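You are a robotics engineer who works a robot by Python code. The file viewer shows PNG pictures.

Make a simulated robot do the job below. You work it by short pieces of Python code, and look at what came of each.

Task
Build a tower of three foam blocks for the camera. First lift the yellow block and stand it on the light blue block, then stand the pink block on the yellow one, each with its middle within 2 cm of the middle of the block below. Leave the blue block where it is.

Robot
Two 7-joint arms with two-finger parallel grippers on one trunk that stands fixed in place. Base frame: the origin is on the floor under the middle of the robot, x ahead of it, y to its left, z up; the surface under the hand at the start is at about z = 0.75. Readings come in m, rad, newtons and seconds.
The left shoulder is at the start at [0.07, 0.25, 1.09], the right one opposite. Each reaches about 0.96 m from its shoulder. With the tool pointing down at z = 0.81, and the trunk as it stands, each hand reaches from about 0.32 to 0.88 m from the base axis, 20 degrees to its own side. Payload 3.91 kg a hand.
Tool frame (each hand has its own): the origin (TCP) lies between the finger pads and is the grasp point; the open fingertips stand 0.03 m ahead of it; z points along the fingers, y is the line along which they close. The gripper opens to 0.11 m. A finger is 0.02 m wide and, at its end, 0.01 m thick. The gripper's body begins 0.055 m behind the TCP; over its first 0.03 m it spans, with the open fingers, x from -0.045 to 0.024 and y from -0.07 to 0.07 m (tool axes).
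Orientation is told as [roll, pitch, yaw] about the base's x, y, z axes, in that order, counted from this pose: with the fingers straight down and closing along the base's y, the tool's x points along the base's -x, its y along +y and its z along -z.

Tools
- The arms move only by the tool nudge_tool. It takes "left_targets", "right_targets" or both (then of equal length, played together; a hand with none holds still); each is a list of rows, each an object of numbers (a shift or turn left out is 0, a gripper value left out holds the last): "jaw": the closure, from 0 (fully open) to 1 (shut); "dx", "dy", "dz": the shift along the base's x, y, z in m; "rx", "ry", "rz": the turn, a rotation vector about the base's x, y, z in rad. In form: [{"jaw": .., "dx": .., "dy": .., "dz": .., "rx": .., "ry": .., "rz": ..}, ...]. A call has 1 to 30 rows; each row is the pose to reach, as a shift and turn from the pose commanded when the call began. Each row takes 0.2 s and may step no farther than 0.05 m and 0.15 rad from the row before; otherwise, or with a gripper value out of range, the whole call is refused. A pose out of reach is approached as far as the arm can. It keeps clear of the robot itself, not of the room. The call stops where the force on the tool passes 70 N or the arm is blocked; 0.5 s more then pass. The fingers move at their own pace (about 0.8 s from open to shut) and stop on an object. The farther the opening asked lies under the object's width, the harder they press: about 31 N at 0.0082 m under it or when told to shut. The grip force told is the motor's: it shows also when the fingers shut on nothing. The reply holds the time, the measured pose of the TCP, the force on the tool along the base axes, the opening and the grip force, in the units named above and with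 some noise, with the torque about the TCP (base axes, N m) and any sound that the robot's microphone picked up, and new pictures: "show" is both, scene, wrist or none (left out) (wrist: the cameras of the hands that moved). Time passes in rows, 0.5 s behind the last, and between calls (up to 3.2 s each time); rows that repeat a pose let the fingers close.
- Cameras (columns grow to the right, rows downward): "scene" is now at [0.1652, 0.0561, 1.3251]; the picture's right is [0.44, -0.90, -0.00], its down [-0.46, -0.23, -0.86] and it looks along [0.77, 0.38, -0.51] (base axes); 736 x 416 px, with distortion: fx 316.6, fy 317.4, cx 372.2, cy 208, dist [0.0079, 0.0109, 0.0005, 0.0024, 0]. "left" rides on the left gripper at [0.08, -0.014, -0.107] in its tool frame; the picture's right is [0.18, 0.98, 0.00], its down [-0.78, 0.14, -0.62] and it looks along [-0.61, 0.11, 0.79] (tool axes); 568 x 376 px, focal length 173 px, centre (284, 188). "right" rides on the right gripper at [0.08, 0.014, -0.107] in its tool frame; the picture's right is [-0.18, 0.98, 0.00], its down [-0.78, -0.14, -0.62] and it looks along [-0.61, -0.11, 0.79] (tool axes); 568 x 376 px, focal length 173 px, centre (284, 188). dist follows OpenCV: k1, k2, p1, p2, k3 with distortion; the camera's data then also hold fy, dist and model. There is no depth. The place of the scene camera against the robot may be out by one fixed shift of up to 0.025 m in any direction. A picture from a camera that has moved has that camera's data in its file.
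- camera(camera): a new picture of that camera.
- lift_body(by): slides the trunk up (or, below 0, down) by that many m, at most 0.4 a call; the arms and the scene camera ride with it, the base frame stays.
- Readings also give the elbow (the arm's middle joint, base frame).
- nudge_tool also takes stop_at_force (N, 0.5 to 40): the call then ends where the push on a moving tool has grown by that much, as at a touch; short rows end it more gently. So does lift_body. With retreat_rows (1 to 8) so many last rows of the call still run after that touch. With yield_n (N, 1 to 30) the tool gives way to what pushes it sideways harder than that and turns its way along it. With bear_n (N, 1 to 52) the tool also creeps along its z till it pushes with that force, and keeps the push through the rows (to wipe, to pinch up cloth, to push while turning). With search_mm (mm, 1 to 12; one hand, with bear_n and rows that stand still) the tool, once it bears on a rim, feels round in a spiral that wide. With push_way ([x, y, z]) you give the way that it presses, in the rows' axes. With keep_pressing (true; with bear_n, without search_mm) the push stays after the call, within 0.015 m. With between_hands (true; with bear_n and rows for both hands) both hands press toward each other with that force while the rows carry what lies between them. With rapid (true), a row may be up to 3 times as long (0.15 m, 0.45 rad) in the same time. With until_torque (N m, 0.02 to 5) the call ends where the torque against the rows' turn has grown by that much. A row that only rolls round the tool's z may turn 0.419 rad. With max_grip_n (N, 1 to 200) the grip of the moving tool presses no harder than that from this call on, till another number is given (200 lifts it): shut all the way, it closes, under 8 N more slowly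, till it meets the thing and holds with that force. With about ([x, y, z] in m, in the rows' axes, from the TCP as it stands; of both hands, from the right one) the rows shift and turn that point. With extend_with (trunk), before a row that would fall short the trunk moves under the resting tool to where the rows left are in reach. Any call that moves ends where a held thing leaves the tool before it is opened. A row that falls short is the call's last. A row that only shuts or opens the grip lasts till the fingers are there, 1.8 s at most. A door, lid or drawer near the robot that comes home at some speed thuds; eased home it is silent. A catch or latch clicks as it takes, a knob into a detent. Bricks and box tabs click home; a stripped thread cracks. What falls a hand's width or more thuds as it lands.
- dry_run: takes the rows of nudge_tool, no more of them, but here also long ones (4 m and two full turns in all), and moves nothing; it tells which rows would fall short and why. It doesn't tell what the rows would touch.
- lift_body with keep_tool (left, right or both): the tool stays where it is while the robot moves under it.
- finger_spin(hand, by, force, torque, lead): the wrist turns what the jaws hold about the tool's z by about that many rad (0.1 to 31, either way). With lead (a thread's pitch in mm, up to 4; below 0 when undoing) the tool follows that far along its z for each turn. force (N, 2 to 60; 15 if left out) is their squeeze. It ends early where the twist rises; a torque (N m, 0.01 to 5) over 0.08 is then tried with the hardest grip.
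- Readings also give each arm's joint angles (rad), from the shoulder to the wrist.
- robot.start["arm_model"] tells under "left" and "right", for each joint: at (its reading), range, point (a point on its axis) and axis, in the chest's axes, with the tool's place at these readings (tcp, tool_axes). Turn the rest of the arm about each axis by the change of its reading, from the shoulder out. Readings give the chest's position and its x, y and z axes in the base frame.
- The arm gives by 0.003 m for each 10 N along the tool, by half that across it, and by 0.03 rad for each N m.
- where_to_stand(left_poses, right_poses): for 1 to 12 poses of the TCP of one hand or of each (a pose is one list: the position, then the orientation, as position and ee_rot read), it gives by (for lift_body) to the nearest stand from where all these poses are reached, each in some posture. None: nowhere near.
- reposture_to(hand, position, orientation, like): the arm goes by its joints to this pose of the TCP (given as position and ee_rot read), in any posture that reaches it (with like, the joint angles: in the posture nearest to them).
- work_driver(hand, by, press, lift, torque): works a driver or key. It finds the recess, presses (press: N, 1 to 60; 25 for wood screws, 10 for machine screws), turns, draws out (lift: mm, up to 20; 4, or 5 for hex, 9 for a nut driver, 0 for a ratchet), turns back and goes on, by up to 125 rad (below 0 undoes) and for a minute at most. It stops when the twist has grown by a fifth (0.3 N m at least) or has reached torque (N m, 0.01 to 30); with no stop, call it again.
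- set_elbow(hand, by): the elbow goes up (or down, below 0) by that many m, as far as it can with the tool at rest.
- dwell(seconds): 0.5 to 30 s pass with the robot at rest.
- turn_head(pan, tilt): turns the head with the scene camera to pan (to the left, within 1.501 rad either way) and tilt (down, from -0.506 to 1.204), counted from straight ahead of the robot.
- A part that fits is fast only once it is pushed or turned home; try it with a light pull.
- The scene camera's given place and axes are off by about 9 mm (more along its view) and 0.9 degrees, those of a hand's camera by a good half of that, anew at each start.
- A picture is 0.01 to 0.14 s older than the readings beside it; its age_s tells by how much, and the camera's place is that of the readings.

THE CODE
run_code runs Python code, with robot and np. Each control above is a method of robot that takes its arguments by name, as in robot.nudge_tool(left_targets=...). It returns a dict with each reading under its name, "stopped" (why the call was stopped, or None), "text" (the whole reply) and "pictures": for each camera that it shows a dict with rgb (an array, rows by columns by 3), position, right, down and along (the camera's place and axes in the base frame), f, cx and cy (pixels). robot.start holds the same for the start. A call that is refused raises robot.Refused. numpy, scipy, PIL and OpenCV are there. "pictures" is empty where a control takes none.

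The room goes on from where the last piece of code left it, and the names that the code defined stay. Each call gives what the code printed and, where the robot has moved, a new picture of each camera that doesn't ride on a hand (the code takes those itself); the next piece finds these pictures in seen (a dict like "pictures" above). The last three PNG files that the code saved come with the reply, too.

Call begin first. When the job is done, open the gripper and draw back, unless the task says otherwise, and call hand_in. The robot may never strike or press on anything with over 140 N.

Request:
begin()

```text
The code runs in /workdir/runs/start0.
t: 0.0
left_position: [0.4754, 0.4134, 0.9989]
left_ee_rot: [-0.001, 0.003, 0.002]
left_force: [-0.6, 0.9, -0.1]
left_moment: [-0.04, 0.01, -0.03]
left_grip_width: 0.1101
left_grip_force: 0.0
left_joint angles: [1.086, 1.222, -0.698, 2.021, 1.6, -2.009, 0.735]
left_elbow: [0.2092, 0.6246, 1.0357]
right_position: [0.6682, -0.0565, 1.0746]
right_ee_rot: [-0.004, 0.001, 0.001]
right_force: [-0.1, 0.5, 0.6]
right_moment: [0.02, 0.0, 0.02]
right_grip_width: 0.1098
right_grip_force: 0.1
right_joint angles: [1.707, 0.279, -1.304, 1.253, -1.541, 1.897, -2.147]
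right_elbow: [0.456, -0.3426, 1.148]
trunk travel left (down, up): [-0.525, 0.415]
chest position: [0.0038, 0.0019, 1.0907]
chest axes: [[1.0, 0.0004, -0.0039], [-0.0004, 1.0, -0.0014], [0.0039, 0.0014, 1.0]]
head pan, tilt: [0.457, 0.536]
at 0 s; pictures: scene
```

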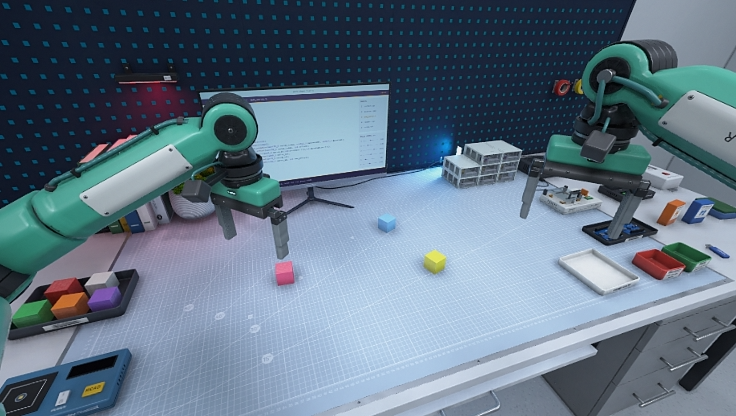

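```python
import numpy as np, cv2
from PIL import Image
print(robot.start.keys())
s=robot.start['pictures']['scene']
print({k:v for k,v in s.items() if k!='rgb'})
def save(p,name,scale=2,box=None):
    im=Image.fromarray(p['rgb'])
    if box: im=im.crop(box)
    im=im.resize((im.width*scale,im.height*scale),Image.BICUBIC); im.save(name)
def ray(p,u,v):
    fx=p['f']; fy=p.get('fy',fx)
    K=np.array([[fx,0,p['cx']],[0,fy,p['cy']],[0,0,1.]])
    d=np.array(p.get('dist',[0,0,0,0,0]),float)
    x,y=cv2.undistortPoints(np.array([[[u,v]]],float),K,d)[0,0]
    r=x*np.array(p['right'])+y*np.array(p['down'])+np.array(p['along'])
    return np.array(p['position']),r/np.linalg.norm(r)
def hit(p,u,v,z):
    o,r=ray(p,u,v); return o+r*(z-o[2])/r[2]
for n,(u,v) in dict(pink=(284,273),blue=(386,223),yellow=(434,262)).items():
    print(n,hit(s,u,v,0.77))
save(s,'scene.png',4,(240,180,480,310))
l=robot.camera(camera='left'); r=robot.camera(camera='right')
print(l['text'])
save(l['pictures']['left'],'l.png'); save(r['pictures']['right'],'r.png')
```

```text
dict_keys(['stopped', 'text', 't', 'left_position', 'left_ee_rot', 'left_force', 'left_moment', 'left_grip_width', 'left_grip_force', 'left_joint angles', 'left_elbow', 'right_position', 'right_ee_rot', 'right_force', 'right_moment', 'right_grip_width', 'right_grip_force', 'right_joint angles', 'right_elbow', 'trunk travel left (down, up)', 'chest position', 'chest axes', 'head pan, tilt', 'pictures', 'arm_model'])
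{'position': array([0.1652, 0.0561, 1.3251]), 'right': array([ 4.425e-01, -8.968e-01, -5.000e-04]), 'down': array([-0.4614, -0.2272, -0.8576]), 'along': array([ 0.769 ,  0.3797, -0.5143]), 'f': 316.6, 'cx': 372.2, 'cy': 208.0, 'fy': 317.4, 'dist': array([0.0079, 0.0109, 0.0005, 0.0024, 0.    ]), 'model': 'radial', 'age_s': 0.049}
pink [0.60874606 0.52552395 0.77      ]
blue [0.93204224 0.38615271 0.77      ]
yellow [0.81851331 0.19613115 0.77      ]
taken
at 0 s; pictures: scene.png, l.png, r.png
```

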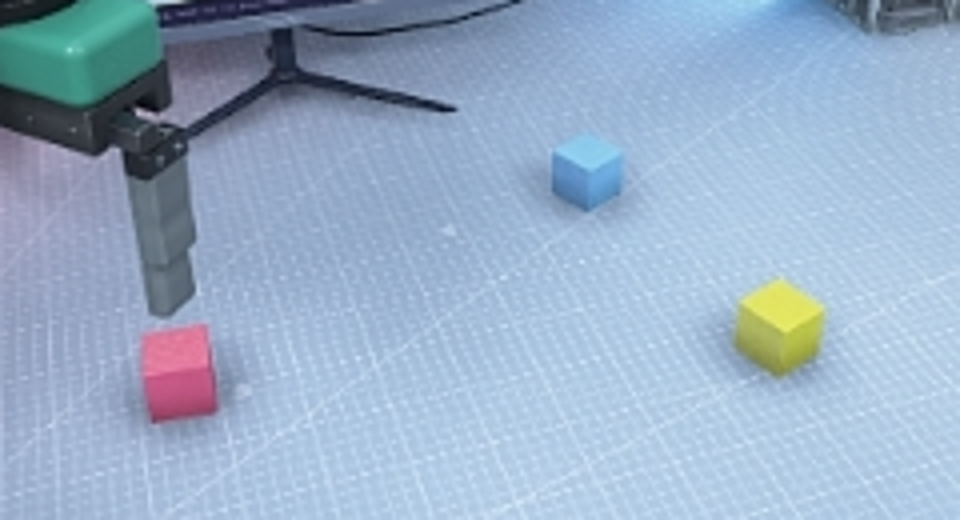

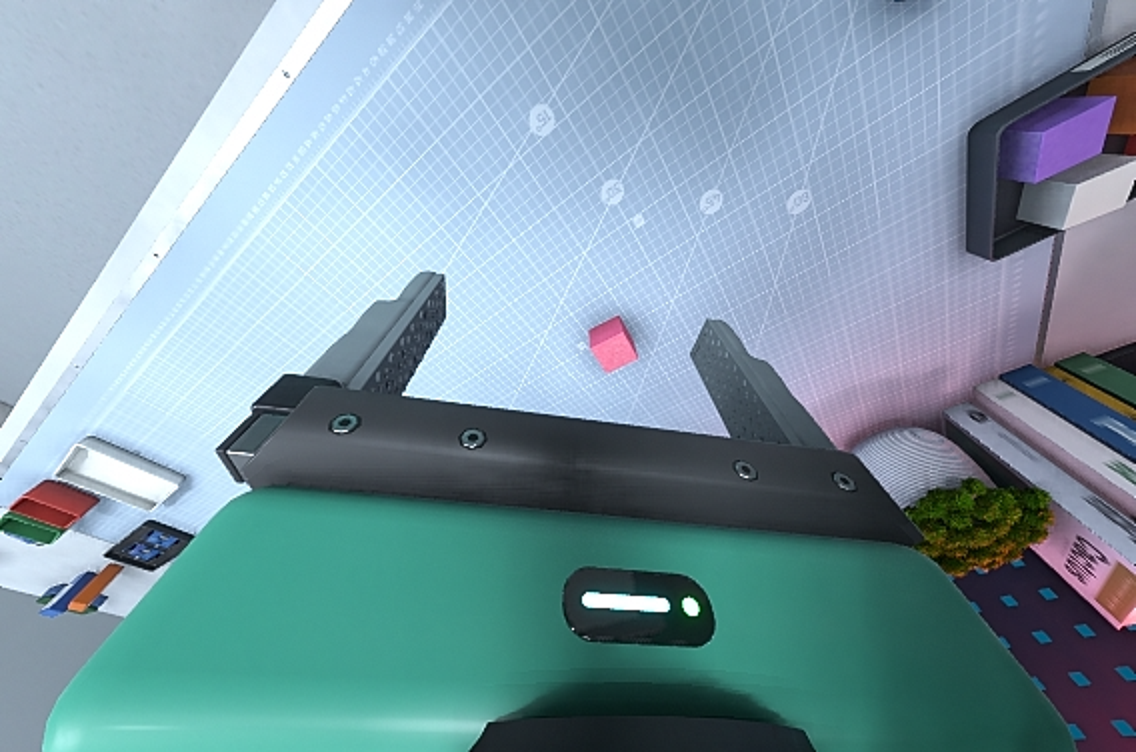

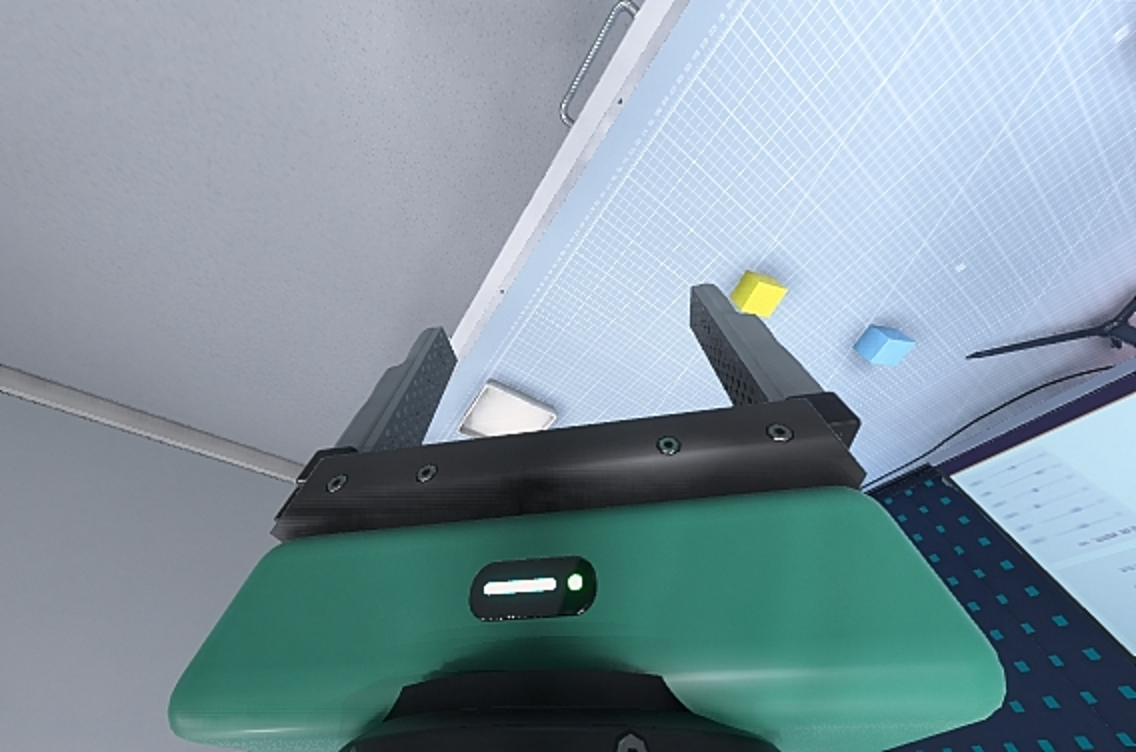

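```python
L=l['pictures']['left'];R=r['pictures']['right']
print({k:v for k,v in L.items() if k!='rgb'})
def tri(obs):
    A=np.zeros((3,3));b=np.zeros(3)
    for p,u,v in obs:
        o,d=ray(p,u,v);M=np.eye(3)-np.outer(d,d);A+=M;b+=M@o
    x=np.linalg.solve(A,b)
    return x,[np.linalg.norm(np.cross(x-ray(*o)[0],ray(*o)[1])) for o in obs]
print('pink',tri([(s,284.5,273),(L,306.5,172)]), hit(L,306.5,172,.77))
print('yellow',tri([(s,434.5,262),(R,379.5,147)]),hit(R,379.5,147,.77))
print('blue',tri([(s,386.5,223),(R,442,172.5)]),hit(R,442,172.5,.77))
for pit in [0,-0.3,-0.5,-0.7,-0.9]:
    try:
        w=robot.where_to_stand(left_poses=[[0.92,0.385,0.82,0,pit,0],[0.92,0.385,0.90,0,pit,0]])
        print(pit,w['text'])
    except Exception as e: print(e)
print(robot.start['arm_model']['left'])
```

```text
{'position': array([0.3948, 0.4005, 1.1078]), 'right': array([-0.1797,  0.9837, -0.002 ]), 'down': array([0.776 , 0.143 , 0.6143]), 'along': array([ 0.6045,  0.1088, -0.7891]), 'f': 173.0, 'cx': 284.0, 'cy': 188.0, 'age_s': 0.036}
pink (array([0.56184895, 0.4739953 , 0.82975422]), [np.float64(0.0002894821836319201), np.float64(0.0002894821836318543)]) [0.59814086 0.4897281  0.77      ]
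yellow (array([0.84095243, 0.19010094, 0.7405322 ]), [np.float64(0.013392466731788665), np.float64(0.01339246673178869)]) [0.81640254 0.1613815  0.77      ]
blue (array([0.96928341, 0.39613142, 0.73231473]), [np.float64(0.011017272510773862), np.float64(0.011017272510773973)]) [0.92747981 0.34649015 0.77      ]
0 by: None
-0.3 by: None
-0.5 by: None
-0.7 by: None
-0.9 by: -0.1
{'at': [1.0849, 1.22156, -0.69743, 2.02144, 1.59977, -2.00922, 0.73531], 'range': [[-1.15192, 2.96706], [-0.40143, 2.56563], [-2.56563, 2.56563], [0.03491, 2.51327], [-2.86234, 2.86234], [-2.00713, 2.00713], [-3.00197, 3.00197]], 'point': [[0.0657, 0.1729, 0.0008], [0.0657, 0.2485, 0.0009], [0.1021, 0.3613, -0.0179], [0.2048, 0.62, -0.054], [0.2972, 0.5631, -0.0027], [0.4656, 0.4102, 0.1049], [0.466, 0.4103, 0.0499]], 'axis': [[0.0, -1.0, -0.0014], [0.4636, -0.0012, 0.8861], [-0.3032, -0.9398, 0.1573], [0.3404, -0.261, -0.9033], [-0.6691, 0.6077, -0.4278], [-0.6702, -0.7422, -0.006], [-0.0067, -0.002, 1.0]], 'slides': [False, False, False, False, False, False, False], 'tcp': [0.4669, 0.4106, -0.0851], 'tool_axes': [[-1.0, -0.0008, -0.0067], [-0.0008, 1.0, 0.002], [0.0067, 0.002, -1.0]]}
at 0 s; pictures: scene
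```

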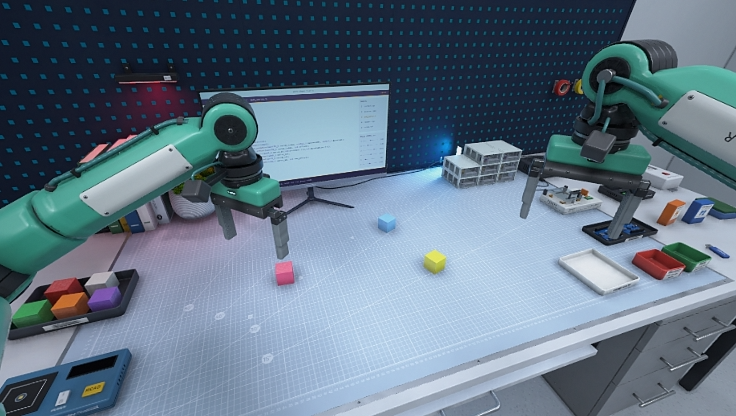

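```python
from scipy.spatial.transform import Rotation as Rot
R0=np.diag([-1.,1,-1])
last=dict(robot.start)
def Rof(e): return Rot.from_euler('xyz',e)
def pose(h='left'): return np.array(last[h+'_position']),Rof(last[h+'_ee_rot'])
cmd={h:pose(h) for h in('left','right')}
def rows_to(h,p,e=None,step=0.03,rstep=0.1,jaw=None):
    p0,r0=cmd[h]
    r1=r0 if e is None else (e if isinstance(e,Rot) else Rof(e))
    d=np.array(p)-p0; rv=(r1*r0.inv()).as_rotvec()
    n=int(max(1,np.ceil(np.linalg.norm(d)/step),np.ceil(np.linalg.norm(rv)/rstep)))
    rows=[]
    for i in range(1,n+1):
        t=i/n
        row=dict(zip(['dx','dy','dz','rx','ry','rz'],map(float,list(d*t)+list(rv*t))))
        if jaw is not None: row['jaw']=jaw
        rows.append(row)
    return rows,r1
def brief(o,h='left'):
    print('stopped',o['stopped'],'| pos',o[h+'_position'],'rot',o[h+'_ee_rot'],'F',o[h+'_force'],'w',o[h+'_grip_width'],'gf',o[h+'_grip_force'],'elbow',o[h+'_elbow'])
def go(p,e=None,h='left',step=0.03,rstep=0.1,jaw=None,**kw):
    global last
    rows,r1=rows_to(h,p,e,step,rstep,jaw)
    o=robot.nudge_tool(**{h+'_targets':rows},**kw)
    last=o
    if o['stopped'] or np.linalg.norm(np.array(o[h+'_position'])-p)>0.008:
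        print(o['text']); cmd[h]=pose(h)
    else:
        cmd[h]=(np.array(p,float),r1); brief(o,h)
    return o
def dry(p,e=None,h='left'):
    rows,_=rows_to(h,p,e,0.04,0.12)
    print(robot.dry_run(**{h+'_targets':rows})['text'])
def cam(c='left'): return robot.camera(camera=c)['pictures'][c]
views=[L]
dry([0.6,0.42,0.98],[0,0,0])
go([0.6,0.42,0.98],[0,0,0]); views.append(cam()); save(views[-1],'a.png')
dry([0.72,0.33,0.98],[0,-0.4,0])
go([0.72,0.33,0.98],[0,-0.4,0]); views.append(cam()); save(views[-1],'b.png')
```

```text
every row is in reach
stopped None | pos [0.5963, 0.4205, 0.982] rot [-0.001, 0.001, 0.0] F [0.4, -0.3, -0.5] w 0.1101 gf 0.1 elbow [0.2828, 0.5912, 1.0643]
every row is in reach
stopped None | pos [0.7179, 0.3267, 0.9815] rot [0.004, -0.402, 0.002] F [0.1, -0.4, 0.7] w 0.1101 gf 0.0 elbow [0.3501, 0.5349, 1.0527]
at 4 s; pictures: scene, a.png, b.png
```

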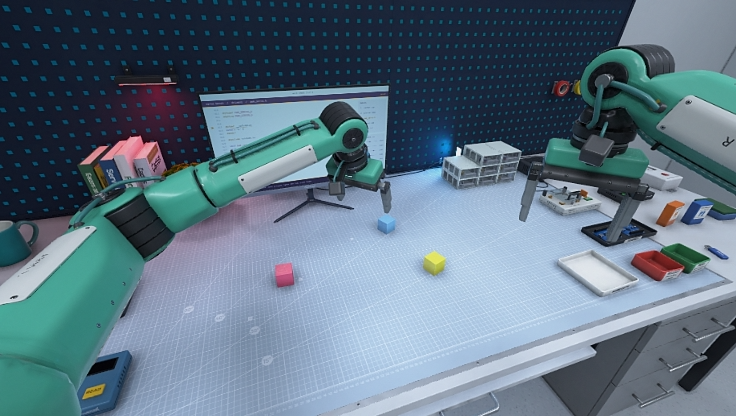

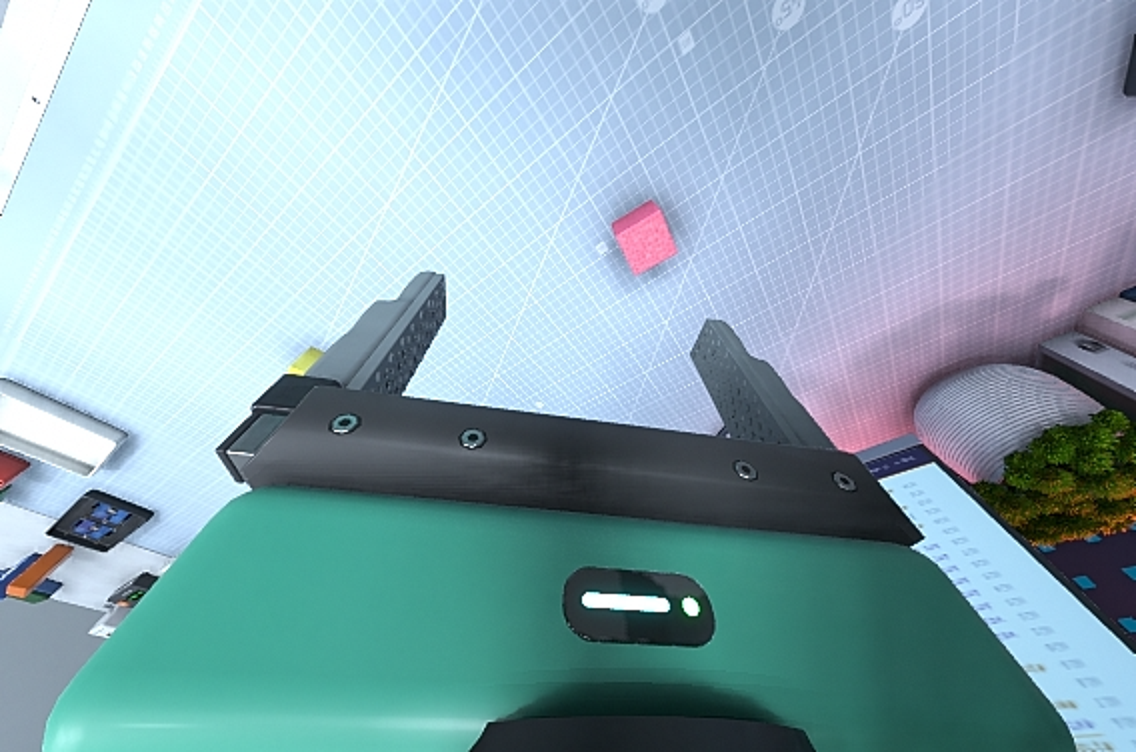

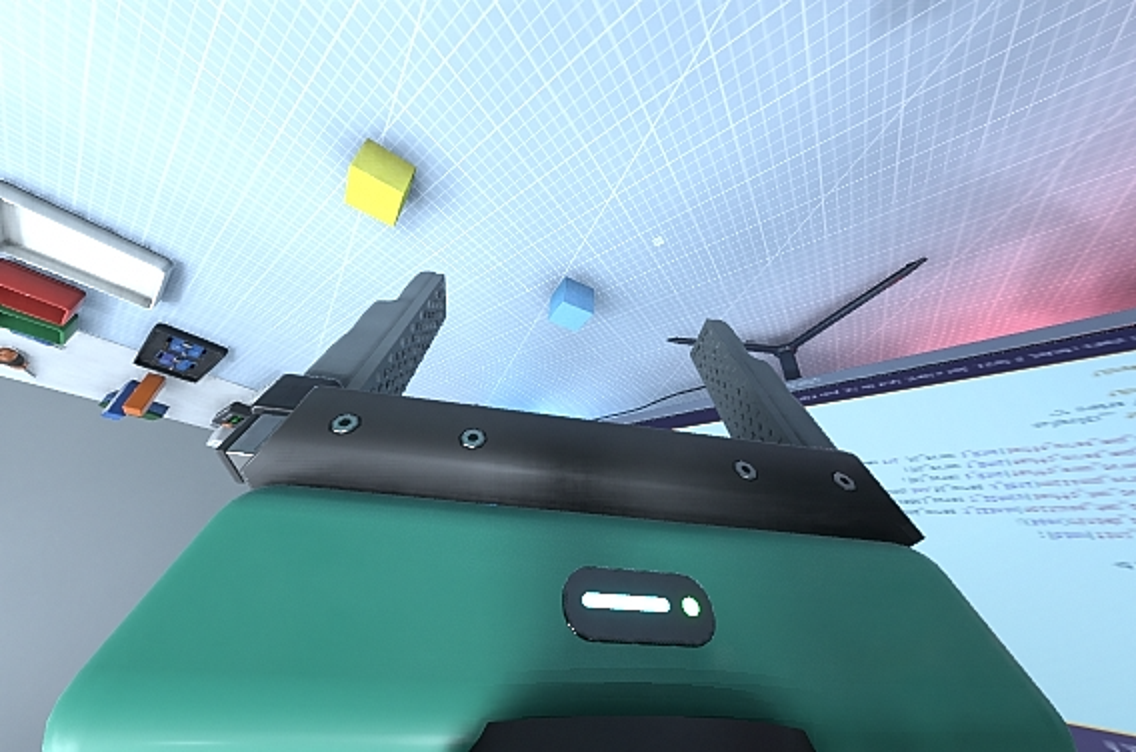

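```python
print('pink',tri([(views[0],306.5,172),(views[1],322.5,118.5)]))
print(hit(views[2],190,91.5,.77),hit(views[2],286,152,.77))
dry([0.80,0.25,0.92],[0,-0.4,0])
go([0.80,0.25,0.92],[0,-0.4,0]); views.append(cam()); save(views[-1],'a.png')
dry([0.82,0.38,0.92],[0,-0.5,0])
go([0.82,0.38,0.92],[0,-0.5,0]); views.append(cam()); save(views[-1],'b.png')
```

```text
pink (array([0.59386662, 0.48862694, 0.77729045]), [np.float64(0.0007972581720433148), np.float64(0.0007972581720433283)])
[0.80841635 0.1645813  0.77      ] [0.92111254 0.35289127 0.77      ]
every row is in reach
stopped None | pos [0.7985, 0.2481, 0.9217] rot [0.004, -0.403, -0.002] F [0.4, 0.3, 1.0] w 0.1101 gf 0.1 elbow [0.4145, 0.4433, 1.0299]
every row is in reach
stopped None | pos [0.8193, 0.3789, 0.9226] rot [0.001, -0.496, 0.0] F [0.3, -0.3, -0.9] w 0.1101 gf 0.0 elbow [0.3782, 0.4975, 1.0274]
at 7 s; pictures: scene, a.png, b.png
```

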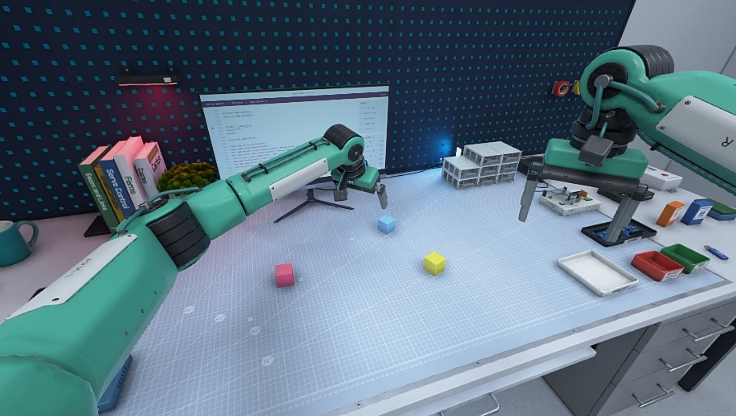

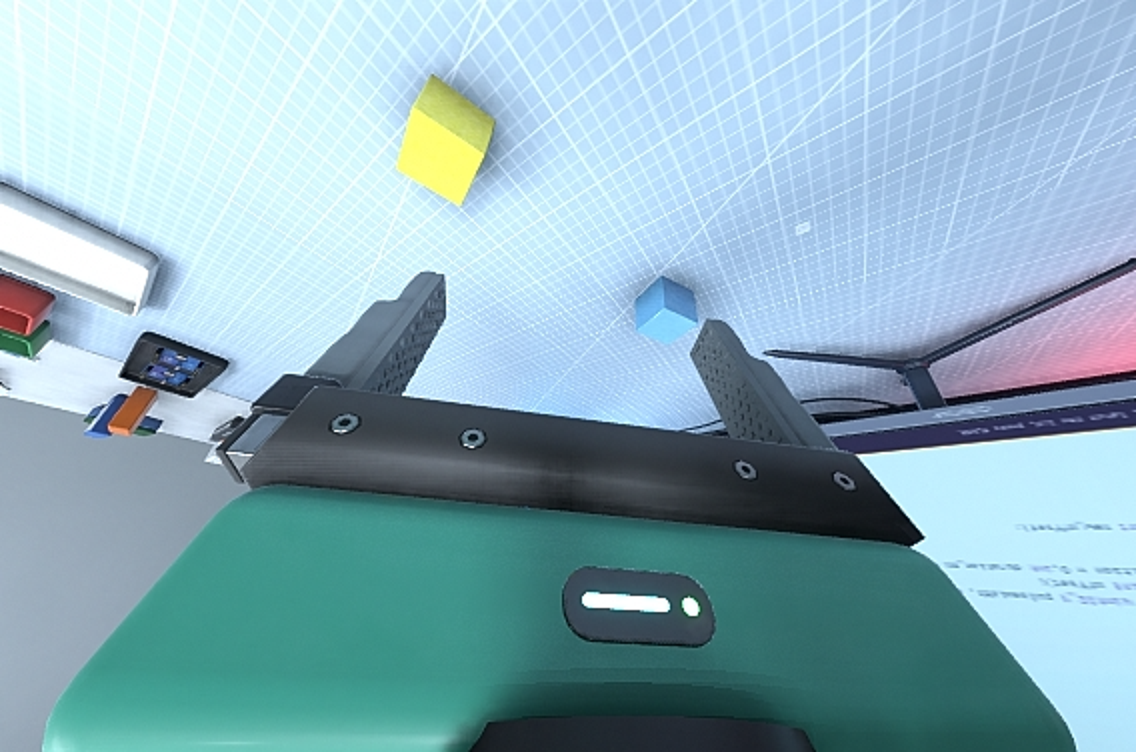

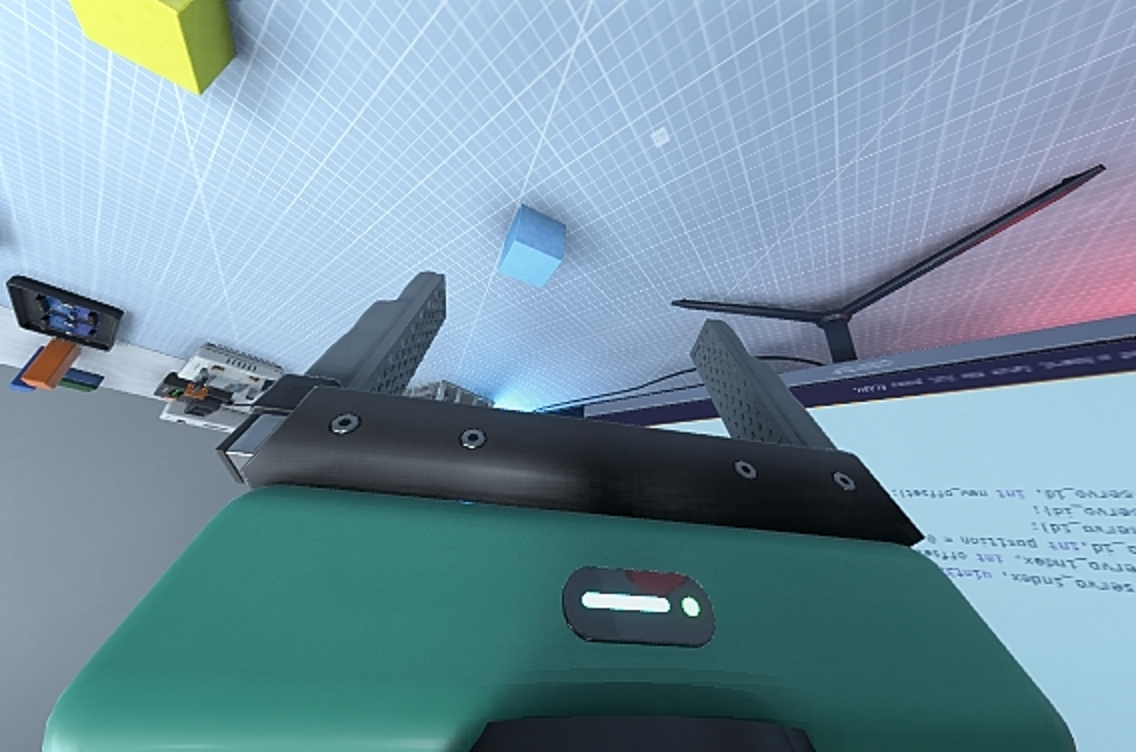

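```python
from PIL import ImageDraw
def crops(lst,name,half=40,sc=6,cols=3):
    n=len(lst); rows=(n+cols-1)//cols; W=2*half*sc
    im=Image.new('RGB',(W*cols,W*rows))
    for i,(p,u,v) in enumerate(lst):
        c=Image.fromarray(p['rgb']).crop((u-half,v-half,u+half,v+half)).resize((W,W),Image.BICUBIC)
        im.paste(c,((i%cols)*W,(i//cols)*W))
    im.save(name)
lst=[(views[2],190,92),(views[3],222,70),(views[1],322,118),(views[2],286,152),(views[3],333,155),(views[4],266,123)]
crops(lst,'c.png')
```

```text
at 7 s; pictures: c.png
```

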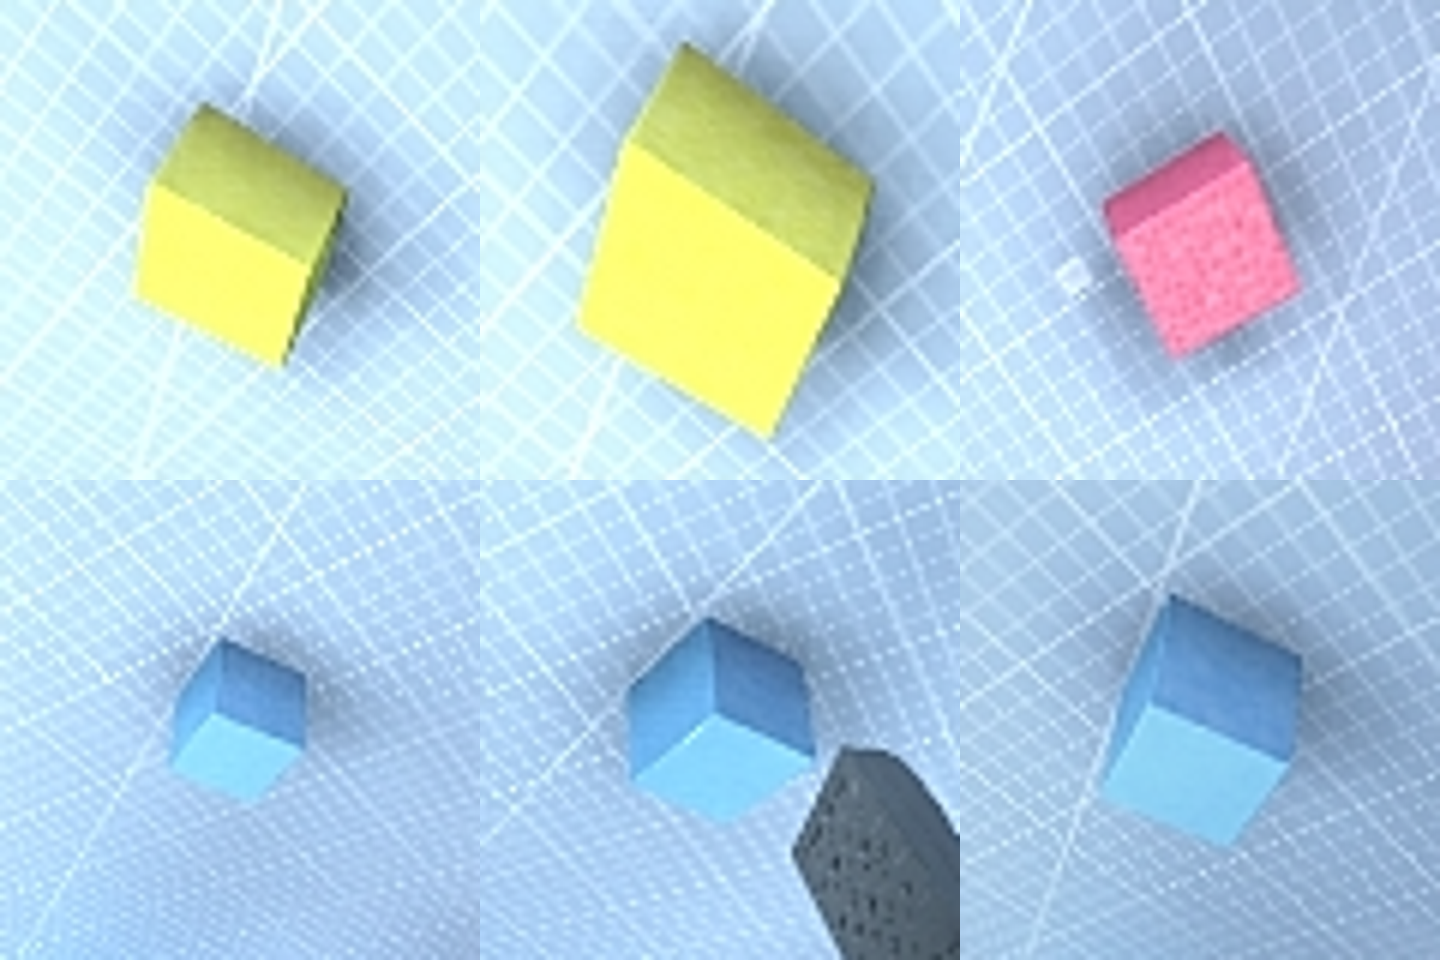

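```python
def px(i,X,Y,lst,half=40,sc=6,cols=3):
    W=2*half*sc; p,u,v=lst[i]
    return (p,u-half+(X-(i%cols)*W)/sc-0.5,v-half+(Y-(i//cols)*W)/sc-0.5)
np.set_printoptions(precision=4,suppress=True)
Y=[[(151,184),(627,143)],[(309,263),(840,280)],[(283,369),(771,439)],[(135,296),(578,326)],[(204,102),(685,42)],[(347,192),(875,185)]]
yc=[]
for c in Y:
    x,e=tri([px(i,*c[i],lst) for i in range(2)]); yc.append(x); print('Y',x,np.array(e))
B=[[(213,713),(714,711),(1153,710)],[(305,749),(815,760),(1291,764)],[(254,804),(725,826),(1229,847)],[(167,767),(632,783),(1100,794)],[(223,638),(709,617),(1172,594)],[(305,677),(803,665),(1302,657)]]
bc=[]
for c in B:
    x,e=tri([px(i+3,*c[i],lst) for i in range(3)]); bc.append(x); print('B',x,np.array(e))
for c in (yc,bc):
    c=np.array(c); print(c[:4].mean(0),[ (round(np.linalg.norm(c[(i+1)%4]-c[i]),4),round(np.degrees(np.arctan2(*(c[(i+1)%4]-c[i])[[1,0]])),1)) for i in range(4)])
pc=np.array([hit(*px(2,*c,lst),0.795) for c in [(1117,235),(1249,163),(1302,289),(1177,360)]]);c=pc
print(c[:4].mean(0),[ (round(np.linalg.norm(c[(i+1)%4]-c[i]),4),round(np.degrees(np.arctan2(*(c[(i+1)%4]-c[i])[[1,0]])),1)) for i in range(4)])
```

```text
Y [0.7819 0.157  0.7915] [0.0002 0.0002]
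Y [0.7985 0.1909 0.7885] [0.0006 0.0006]
Y [0.834  0.1752 0.7906] [0.0002 0.0002]
Y [0.8155 0.1409 0.7929] [0.0001 0.0001]
Y [0.7826 0.1562 0.7514] [0.0002 0.0002]
Y [0.7976 0.192  0.7556] [0.0004 0.0004]
B [0.9006 0.3399 0.786 ] [0.0012 0.0013 0.0018]
B [0.911  0.3768 0.7873] [0.0005 0.0001 0.0005]
B [0.9471 0.3637 0.7896] [0.0004 0.0001 0.0003]
B [0.9325 0.3264 0.7898] [0.0013 0.0005 0.001 ]
B [0.8975 0.3399 0.7505] [0.0006 0.0004 0.0007]
B [0.9089 0.3758 0.7517] [0.0009 0.0005 0.0007]
[0.8075 0.166  0.7909] [(np.float64(0.0379), np.float64(64.0)), (np.float64(0.0389), np.float64(-23.9)), (np.float64(0.039), np.float64(-118.3)), (np.float64(0.0373), np.float64(154.5))]
[0.9228 0.3517 0.7882] [(np.float64(0.0384), np.float64(74.3)), (np.float64(0.0385), np.float64(-19.9)), (np.float64(0.0401), np.float64(-111.4)), (np.float64(0.0348), np.float64(157.1))]
[0.5941 0.4877 0.795 ] [(np.float64(0.0376), np.float64(129.1)), (np.float64(0.0383), np.float64(42.1)), (np.float64(0.0386), np.float64(-47.4)), (np.float64(0.0407), np.float64(-139.4))]
at 7 s; pictures: none, as the robot has not moved
```

```python
Yc=np.array([0.8075,0.166,0.7705]);Bc=np.array([0.9228,0.352,0.7705]);Pc=np.array([0.594,0.488,0.7705])
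def tz(e): return Rof(e).apply([0,0,-1])
for yaw in [-0.35,0,0.12]:
  for pit in [-0.5,-0.6,-0.7,-0.8]:
    e=[0,pit,yaw]; ps=[list(Bc+[0,0,dz]-0.012*tz(e))+e for dz in (0.04,0.08,0.12)]
    w=robot.where_to_stand(left_poses=[list(map(float,p)) for p in ps])
    print(yaw,pit,w['text'].replace('\n',' '))
print(last['text'])
```

```text
-0.35 -0.5 by: None
-0.35 -0.6 by: None
-0.35 -0.7 by: None
-0.35 -0.8 by: -0.1
0 -0.5 by: None
0 -0.6 by: None
0 -0.7 by: -0.1
0 -0.8 by: -0.1
0.12 -0.5 by: None
0.12 -0.6 by: None
0.12 -0.7 by: -0.1
0.12 -0.8 by: -0.1
t: 6.7
left_position: [0.8193, 0.3789, 0.9226]
left_ee_rot: [0.001, -0.496, 0.0]
left_force: [0.3, -0.3, -0.9]
left_moment: [-0.01, -0.01, 0.01]
left_grip_width: 0.1101
left_grip_force: 0.0
left_joint angles: [1.333, 0.709, -1.124, 1.162, 1.094, -1.295, 0.394]
left_elbow: [0.3782, 0.4975, 1.0274]
right_position: [0.6678, -0.0565, 1.0762]
right_ee_rot: [-0.004, 0.001, 0.001]
right_force: [0.2, -0.3, -0.1]
right_moment: [-0.02, 0.0, -0.03]
right_grip_width: 0.1098
right_grip_force: 0.0
right_joint angles: [1.698, 0.283, -1.307, 1.262, -1.545, 1.892, -2.142]
right_elbow: [0.4535, -0.3435, 1.1474]
left joints allow a turn about the tool's z of: [3.316, -3.665]
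trunk travel left (down, up): [-0.53, 0.41]
chest position: [0.0051, 0.0022, 1.0954]
chest axes: [[1.0, -0.0001, -0.0048], [0.0001, 1.0, -0.0015], [0.0048, 0.0015, 1.0]]
head pan, tilt: [0.457, 0.536]
at 7 s; pictures: scene
```

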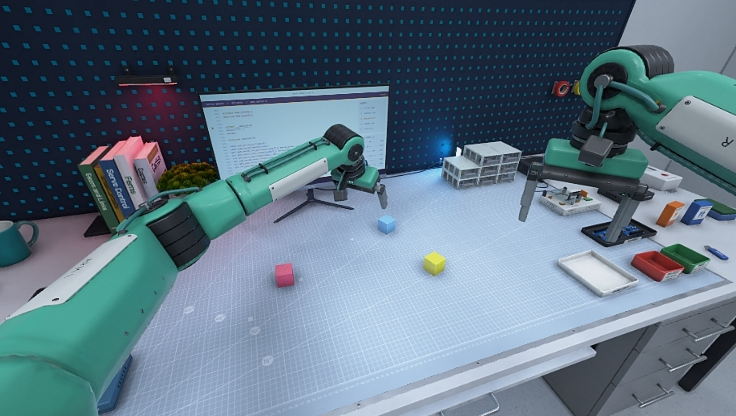

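```python
S=seen['scene']
for uv in [(330,412),(500,372),(600,345),(730,300)]: print(hit(S,*uv,0.75))
o=robot.turn_head(pan=0.6,tilt=1.15); save(o['pictures']['scene'],'a.png',2)
S2=o['pictures']['scene']
o=robot.turn_head(pan=0.35,tilt=0.6)
```

```text
[0.393  0.2498 0.75  ]
[ 0.5977 -0.0019  0.75  ]
[ 0.7509 -0.1764  0.75  ]
[ 1.0289 -0.4535  0.75  ]
at 9 s; pictures: scene, a.png
```

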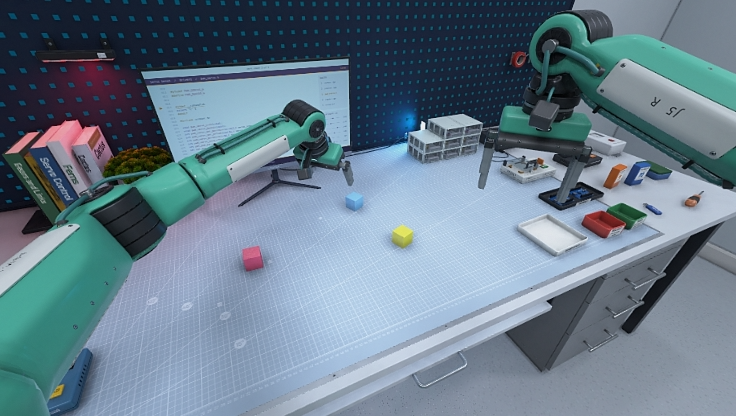

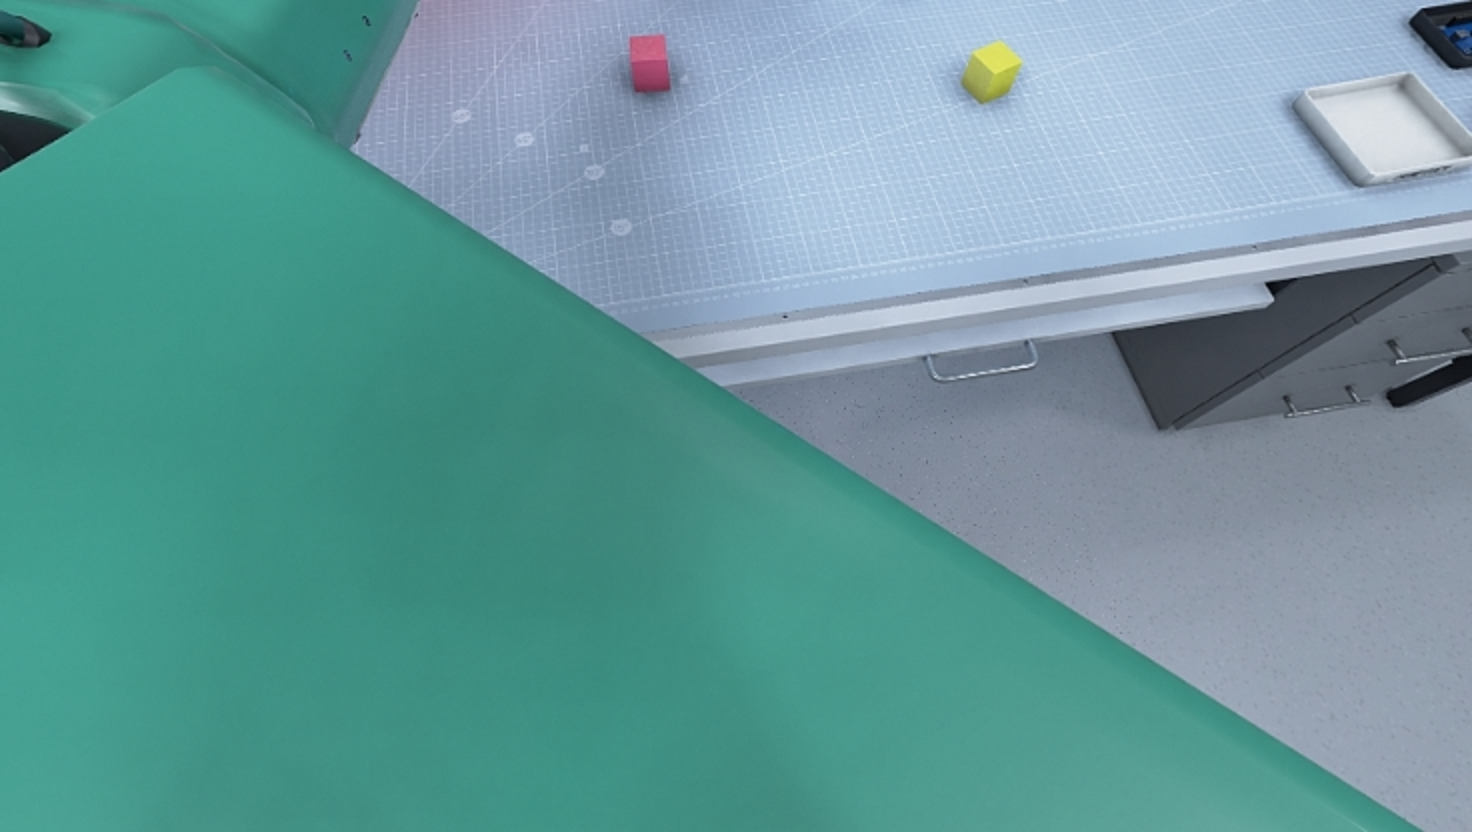

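```python
o=robot.lift_body(by=-0.1,keep_tool='both'); last=o; print(o['text'])
cmd={h:pose(h) for h in('left','right')}
PIT=-0.78
eY=[0,PIT,np.radians(-25)]
gY=Yc-0.012*tz(eY)+[0,0,0.004]; print(gY)
dry(gY+[0,0,0.08],eY); dry(gY,eY)
for yaw in (-0.35,-0.25):
    e=[0,PIT,yaw]
    for dz in (0.044,0.084,0.12): dry(Bc+[0,0,dz]-0.012*tz(e),e)
```

```text
t: 11.5
left_position: [0.819, 0.3781, 0.9226]
left_ee_rot: [0.002, -0.496, 0.001]
left_force: [-0.2, -0.2, -0.6]
left_moment: [-0.01, 0.0, -0.01]
left_grip_width: 0.1101
left_grip_force: 0.1
left_joint angles: [1.487, 0.686, -1.114, 1.126, 1.141, -1.435, 0.365]
left_elbow: [0.3894, 0.4889, 0.977]
right_position: [0.6672, -0.0563, 1.0753]
right_ee_rot: [-0.004, 0.001, 0.003]
right_force: [0.3, 0.9, -0.5]
right_moment: [0.02, -0.02, 0.06]
right_grip_width: 0.1098
right_grip_force: 0.1
right_joint angles: [1.841, 0.213, -1.258, 1.093, -1.494, 2.016, -2.204]
right_elbow: [0.4502, -0.316, 1.1067]
trunk travel left (down, up): [-0.43, 0.51]
chest position: [0.004, 0.0002, 0.9959]
chest axes: [[1.0, 0.0, -0.0049], [0.0, 1.0, -0.0011], [0.0049, 0.0011, 1.0]]
head pan, tilt: [0.351, 0.599]
[0.7999 0.1696 0.783 ]
every row is in reach
every row is in reach
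every row is in reach
every row is in reach
every row is in reach
every row is in reach
every row is in reach
every row is in reach
at 12 s; pictures: scene
```

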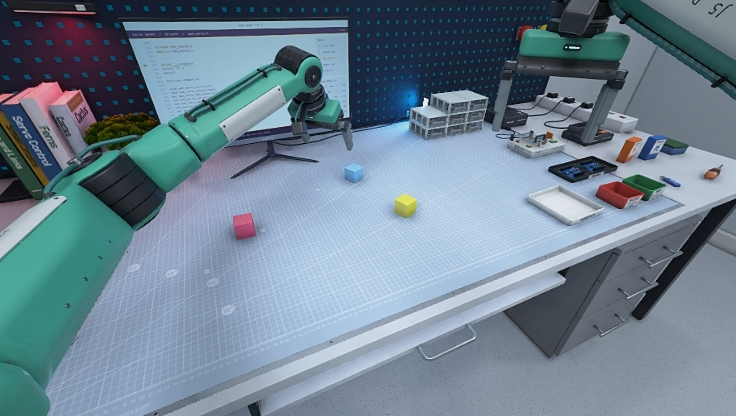

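```python
def proj(p,X):
    d=np.atleast_2d(X)-p['position']; c=np.stack([d@p['right'],d@p['down'],d@p['along']],1)
    K=np.array([[p['f'],0,p['cx']],[0,p.get('fy',p['f']),p['cy']],[0,0,1.]])
    return cv2.projectPoints(c,np.zeros(3),np.zeros(3),K,np.array(p.get('dist',[0]*5),float))[0][:,0]
def cube(c,yaw,a=0.039):
    v=np.array([[x,y,z] for z in(-1,1) for x,y in((-1,-1),(-1,1),(1,1),(1,-1))])*a/2
    return Rot.from_euler('z',yaw).apply(v)+c
E=[(0,1),(1,2),(2,3),(3,0),(4,5),(5,6),(6,7),(7,4),(0,4),(1,5),(2,6),(3,7)]
def overlay(p,cubes,name,sc=3,box=None):
    im=Image.fromarray(p['rgb']); im=im.resize((im.width*sc,im.height*sc),Image.BICUBIC); d=ImageDraw.Draw(im)
    for c in cubes:
        q=(proj(p,c)+0.5)*sc
        for i,j in E: d.line([tuple(q[i]),tuple(q[j])],fill=(255,0,0),width=1)
    if box: im=im.crop([b*sc for b in box])
    im.save(name)
go(gY-0.06*tz(eY)+[0,0,0.06],eY)
go(gY-0.06*tz(eY)+[0,0,0.01],eY)
v=cam(); views.append(v); overlay(v,[cube(Yc,np.radians(-25)),cube(Bc,np.radians(-20))],'a.png')
```

```text
stopped None | pos [0.7621, 0.1881, 0.8881] rot [-0.003, -0.785, -0.434] F [0.3, -0.6, -0.1] w 0.1101 gf 0.0 elbow [0.3799, 0.4919, 0.9232]
stopped None | pos [0.7614, 0.1891, 0.8349] rot [-0.003, -0.785, -0.434] F [0.1, 0.7, 0.0] w 0.1101 gf 0.2 elbow [0.37, 0.4916, 0.898]
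at 14 s; pictures: scene, a.png
```

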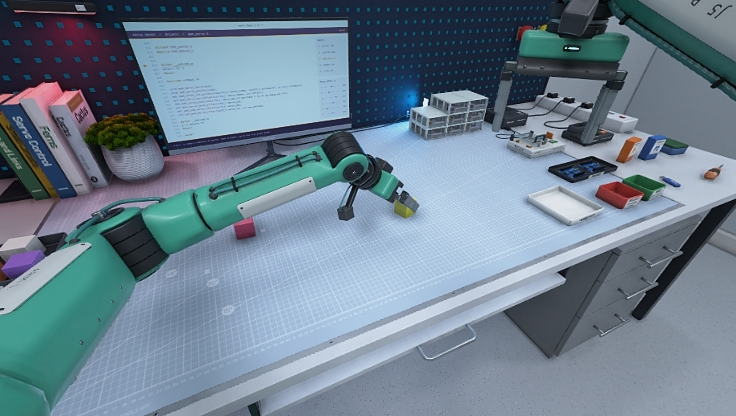

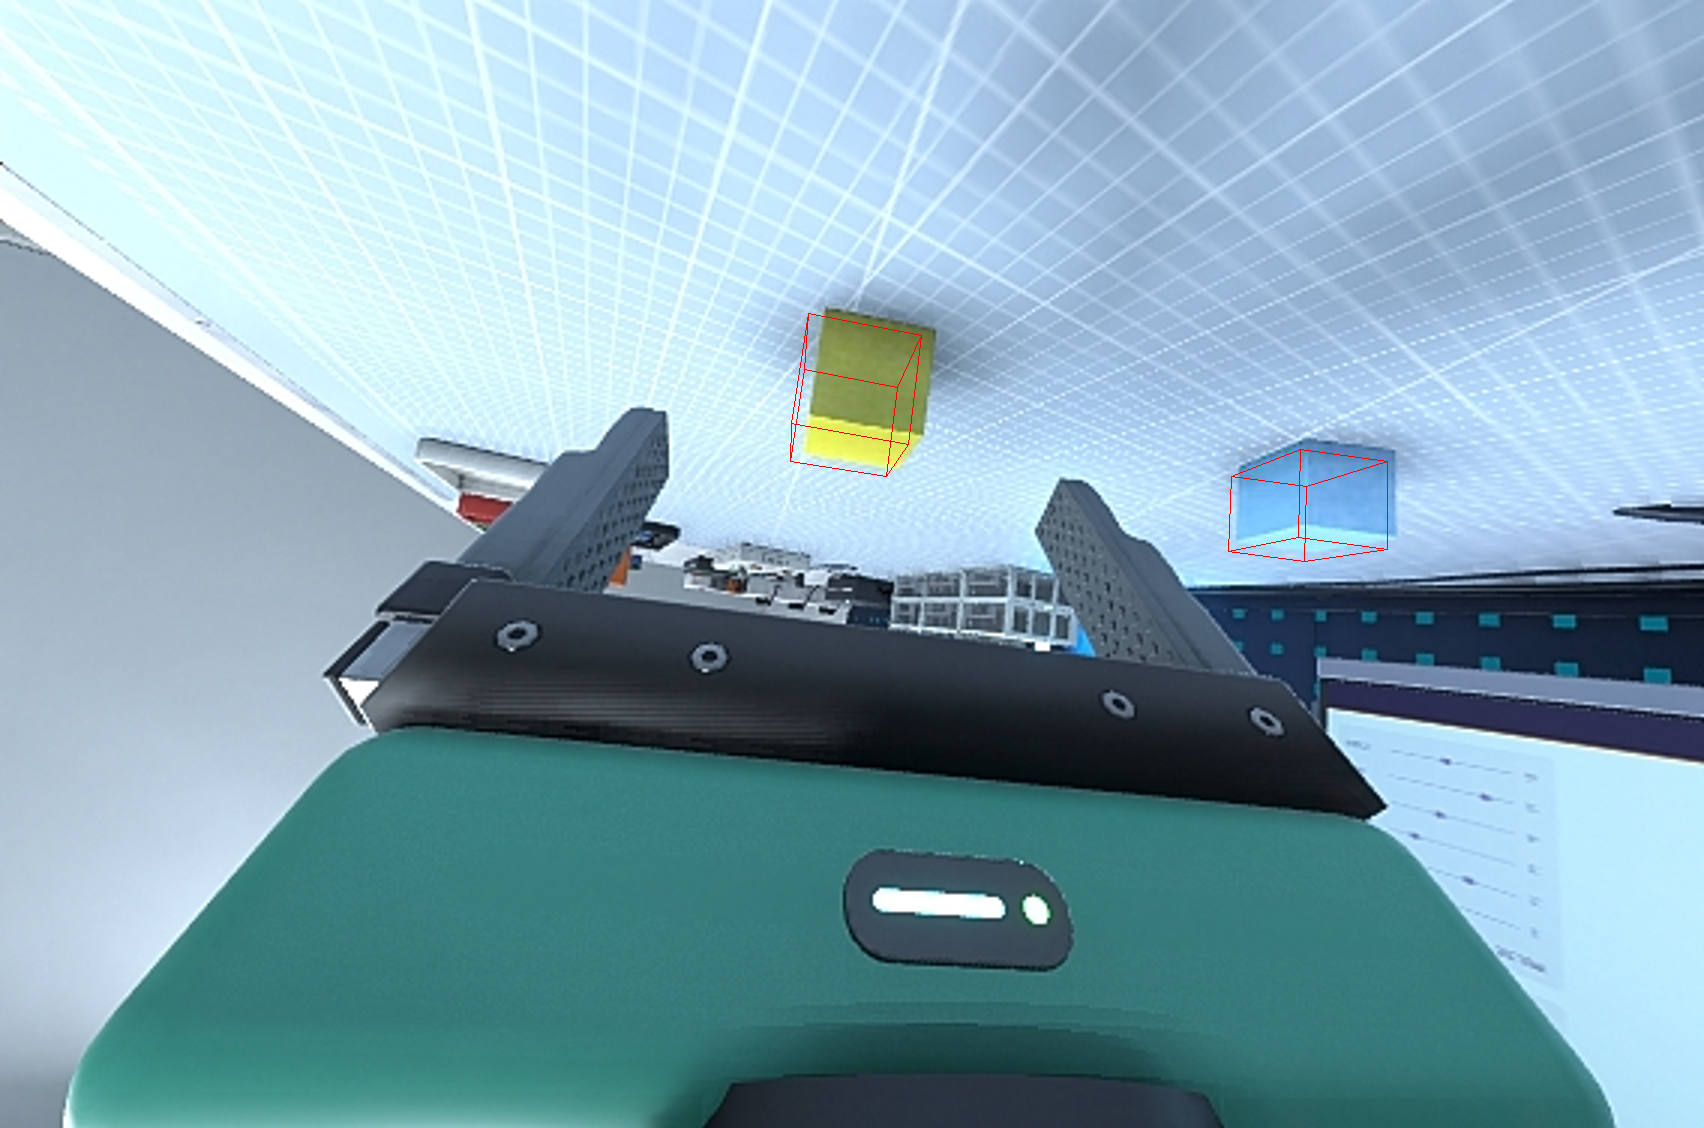

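```python
from scipy.optimize import least_squares
def corr(p,m):
    A=np.stack([p['right'],p['down'],p['along']],1)
    A2=A@Rot.from_rotvec(m[3:6]).as_matrix(); q=dict(p)
    q['position']=p['position']+A@m[:3]; q['right'],q['down'],q['along']=A2.T
    return q
# corner indices in cube(): 0(-,-,-) 1(-,+,-) 2(+,+,-) 3(+,-,-) 4..7 top
idx=[4,5,6,7,0,1]
obs=[]
for k,c in enumerate(Y):
    for i in range(2): obs.append(('Y',idx[k])+px(i,*c[i],lst))
for k,c in enumerate(B):
    for i in range(3): obs.append(('B',idx[k])+px(i+3,*c[i],lst))
def add(n,p,d,sc=3,off=(0,0)):
    for k,(X,Yy) in d.items(): obs.append((n,k,p,off[0]+X/sc-0.5,off[1]+Yy/sc-0.5))
add('Y',views[5],{4:(809,414),5:(923,434),6:(900,469),7:(805,454),0:(826,308),1:(936,329)})
add('B',views[5],{4:(1307,527),5:(1396,537),7:(1237,540),0:(1307,438),1:(1395,450)})
for k,c in zip([4,5,6,7,0,1],[(1117,235),(1249,163),(1302,289),(1177,360),(1103,209),(1222,131)]):
    # pink frame yaw 42deg
    obs.append(('P',k)+px(2,*c,lst))
# fingertips in nominal tool-frame camera
camT=dict(position=np.array([0.08,-0.014,-0.107]),f=173.,cx=284.,cy=188.)
p0,r0=pose(); Rt=r0.as_matrix()@R0
for k in('right','down','along'): camT[k]=Rt.T@views[5][k]
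camT['position']=Rt.T@(views[5]['position']-p0); print(camT)
tips=np.array([[0.01,-0.055,0.03],[-0.01,-0.055,0.03],[0.01,0.055,0.03],[-0.01,0.055,0.03]])
print((proj(camT,tips)+.5)*3)
def unpack(x): return dict(Y=cube(np.r_[x[8:10],x[6]+x[7]/2],x[10],x[7]),B=cube(np.r_[x[11:13],x[6]+x[7]/2],x[13],x[7]),P=cube(np.r_[x[14:16],x[6]+x[7]/2],x[16],x[7]))
def res(x):
    C=unpack(x); out=[]
    for n,k,p,u,v in obs: out+=list(proj(corr(p,x[:6]),C[n][k])[0]-[u,v])
    return np.r_[np.array(out)/0.6,x[:3]/0.004,x[3:6]/0.008]
x0=np.r_[np.zeros(6),0.75,0.039,Yc[:2],-0.43,Bc[:2],-0.35,Pc[:2],0.73]
f=least_squares(res,x0); x=f.x; print(x, np.sqrt(np.mean(f.fun**2))); print(np.sqrt(np.diag(np.linalg.inv(f.jac.T@f.jac))))
M=x[:6]; print((proj(corr(camT,M),tips)+.5)*3)
```

```text
{'position': array([ 0.0794, -0.013 , -0.1071]), 'f': 173.0, 'cx': 284.0, 'cy': 188.0, 'right': array([0.1793, 0.9838, 0.0017]), 'down': array([-0.7749,  0.1422, -0.6159]), 'along': array([-0.6062,  0.109 ,  0.7879])}
[[ 662.4859  434.7263]
 [ 665.3722  495.8036]
 [1033.5704  496.2118]
 [1009.733   548.5764]]
[-0.0015  0.0053  0.0077 -0.0051  0.0038  0.0072  0.752   0.0388  0.8187
  0.1679 -0.44    0.9333  0.3542 -0.3366  0.6055  0.4908  0.7226] 0.6739747762550411
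[0.0023 0.0033 0.0009 0.0029 0.0027 0.002  0.0029 0.0002 0.0012 0.0028
 0.0078 0.0012 0.0028 0.01   0.0018 0.0027 0.0156]
[[ 653.631   405.7779]
 [ 657.7062  472.4166]
 [1045.0928  470.2852]
 [1019.4204  526.9429]]
at 14 s; pictures: none, as the robot has not moved
```

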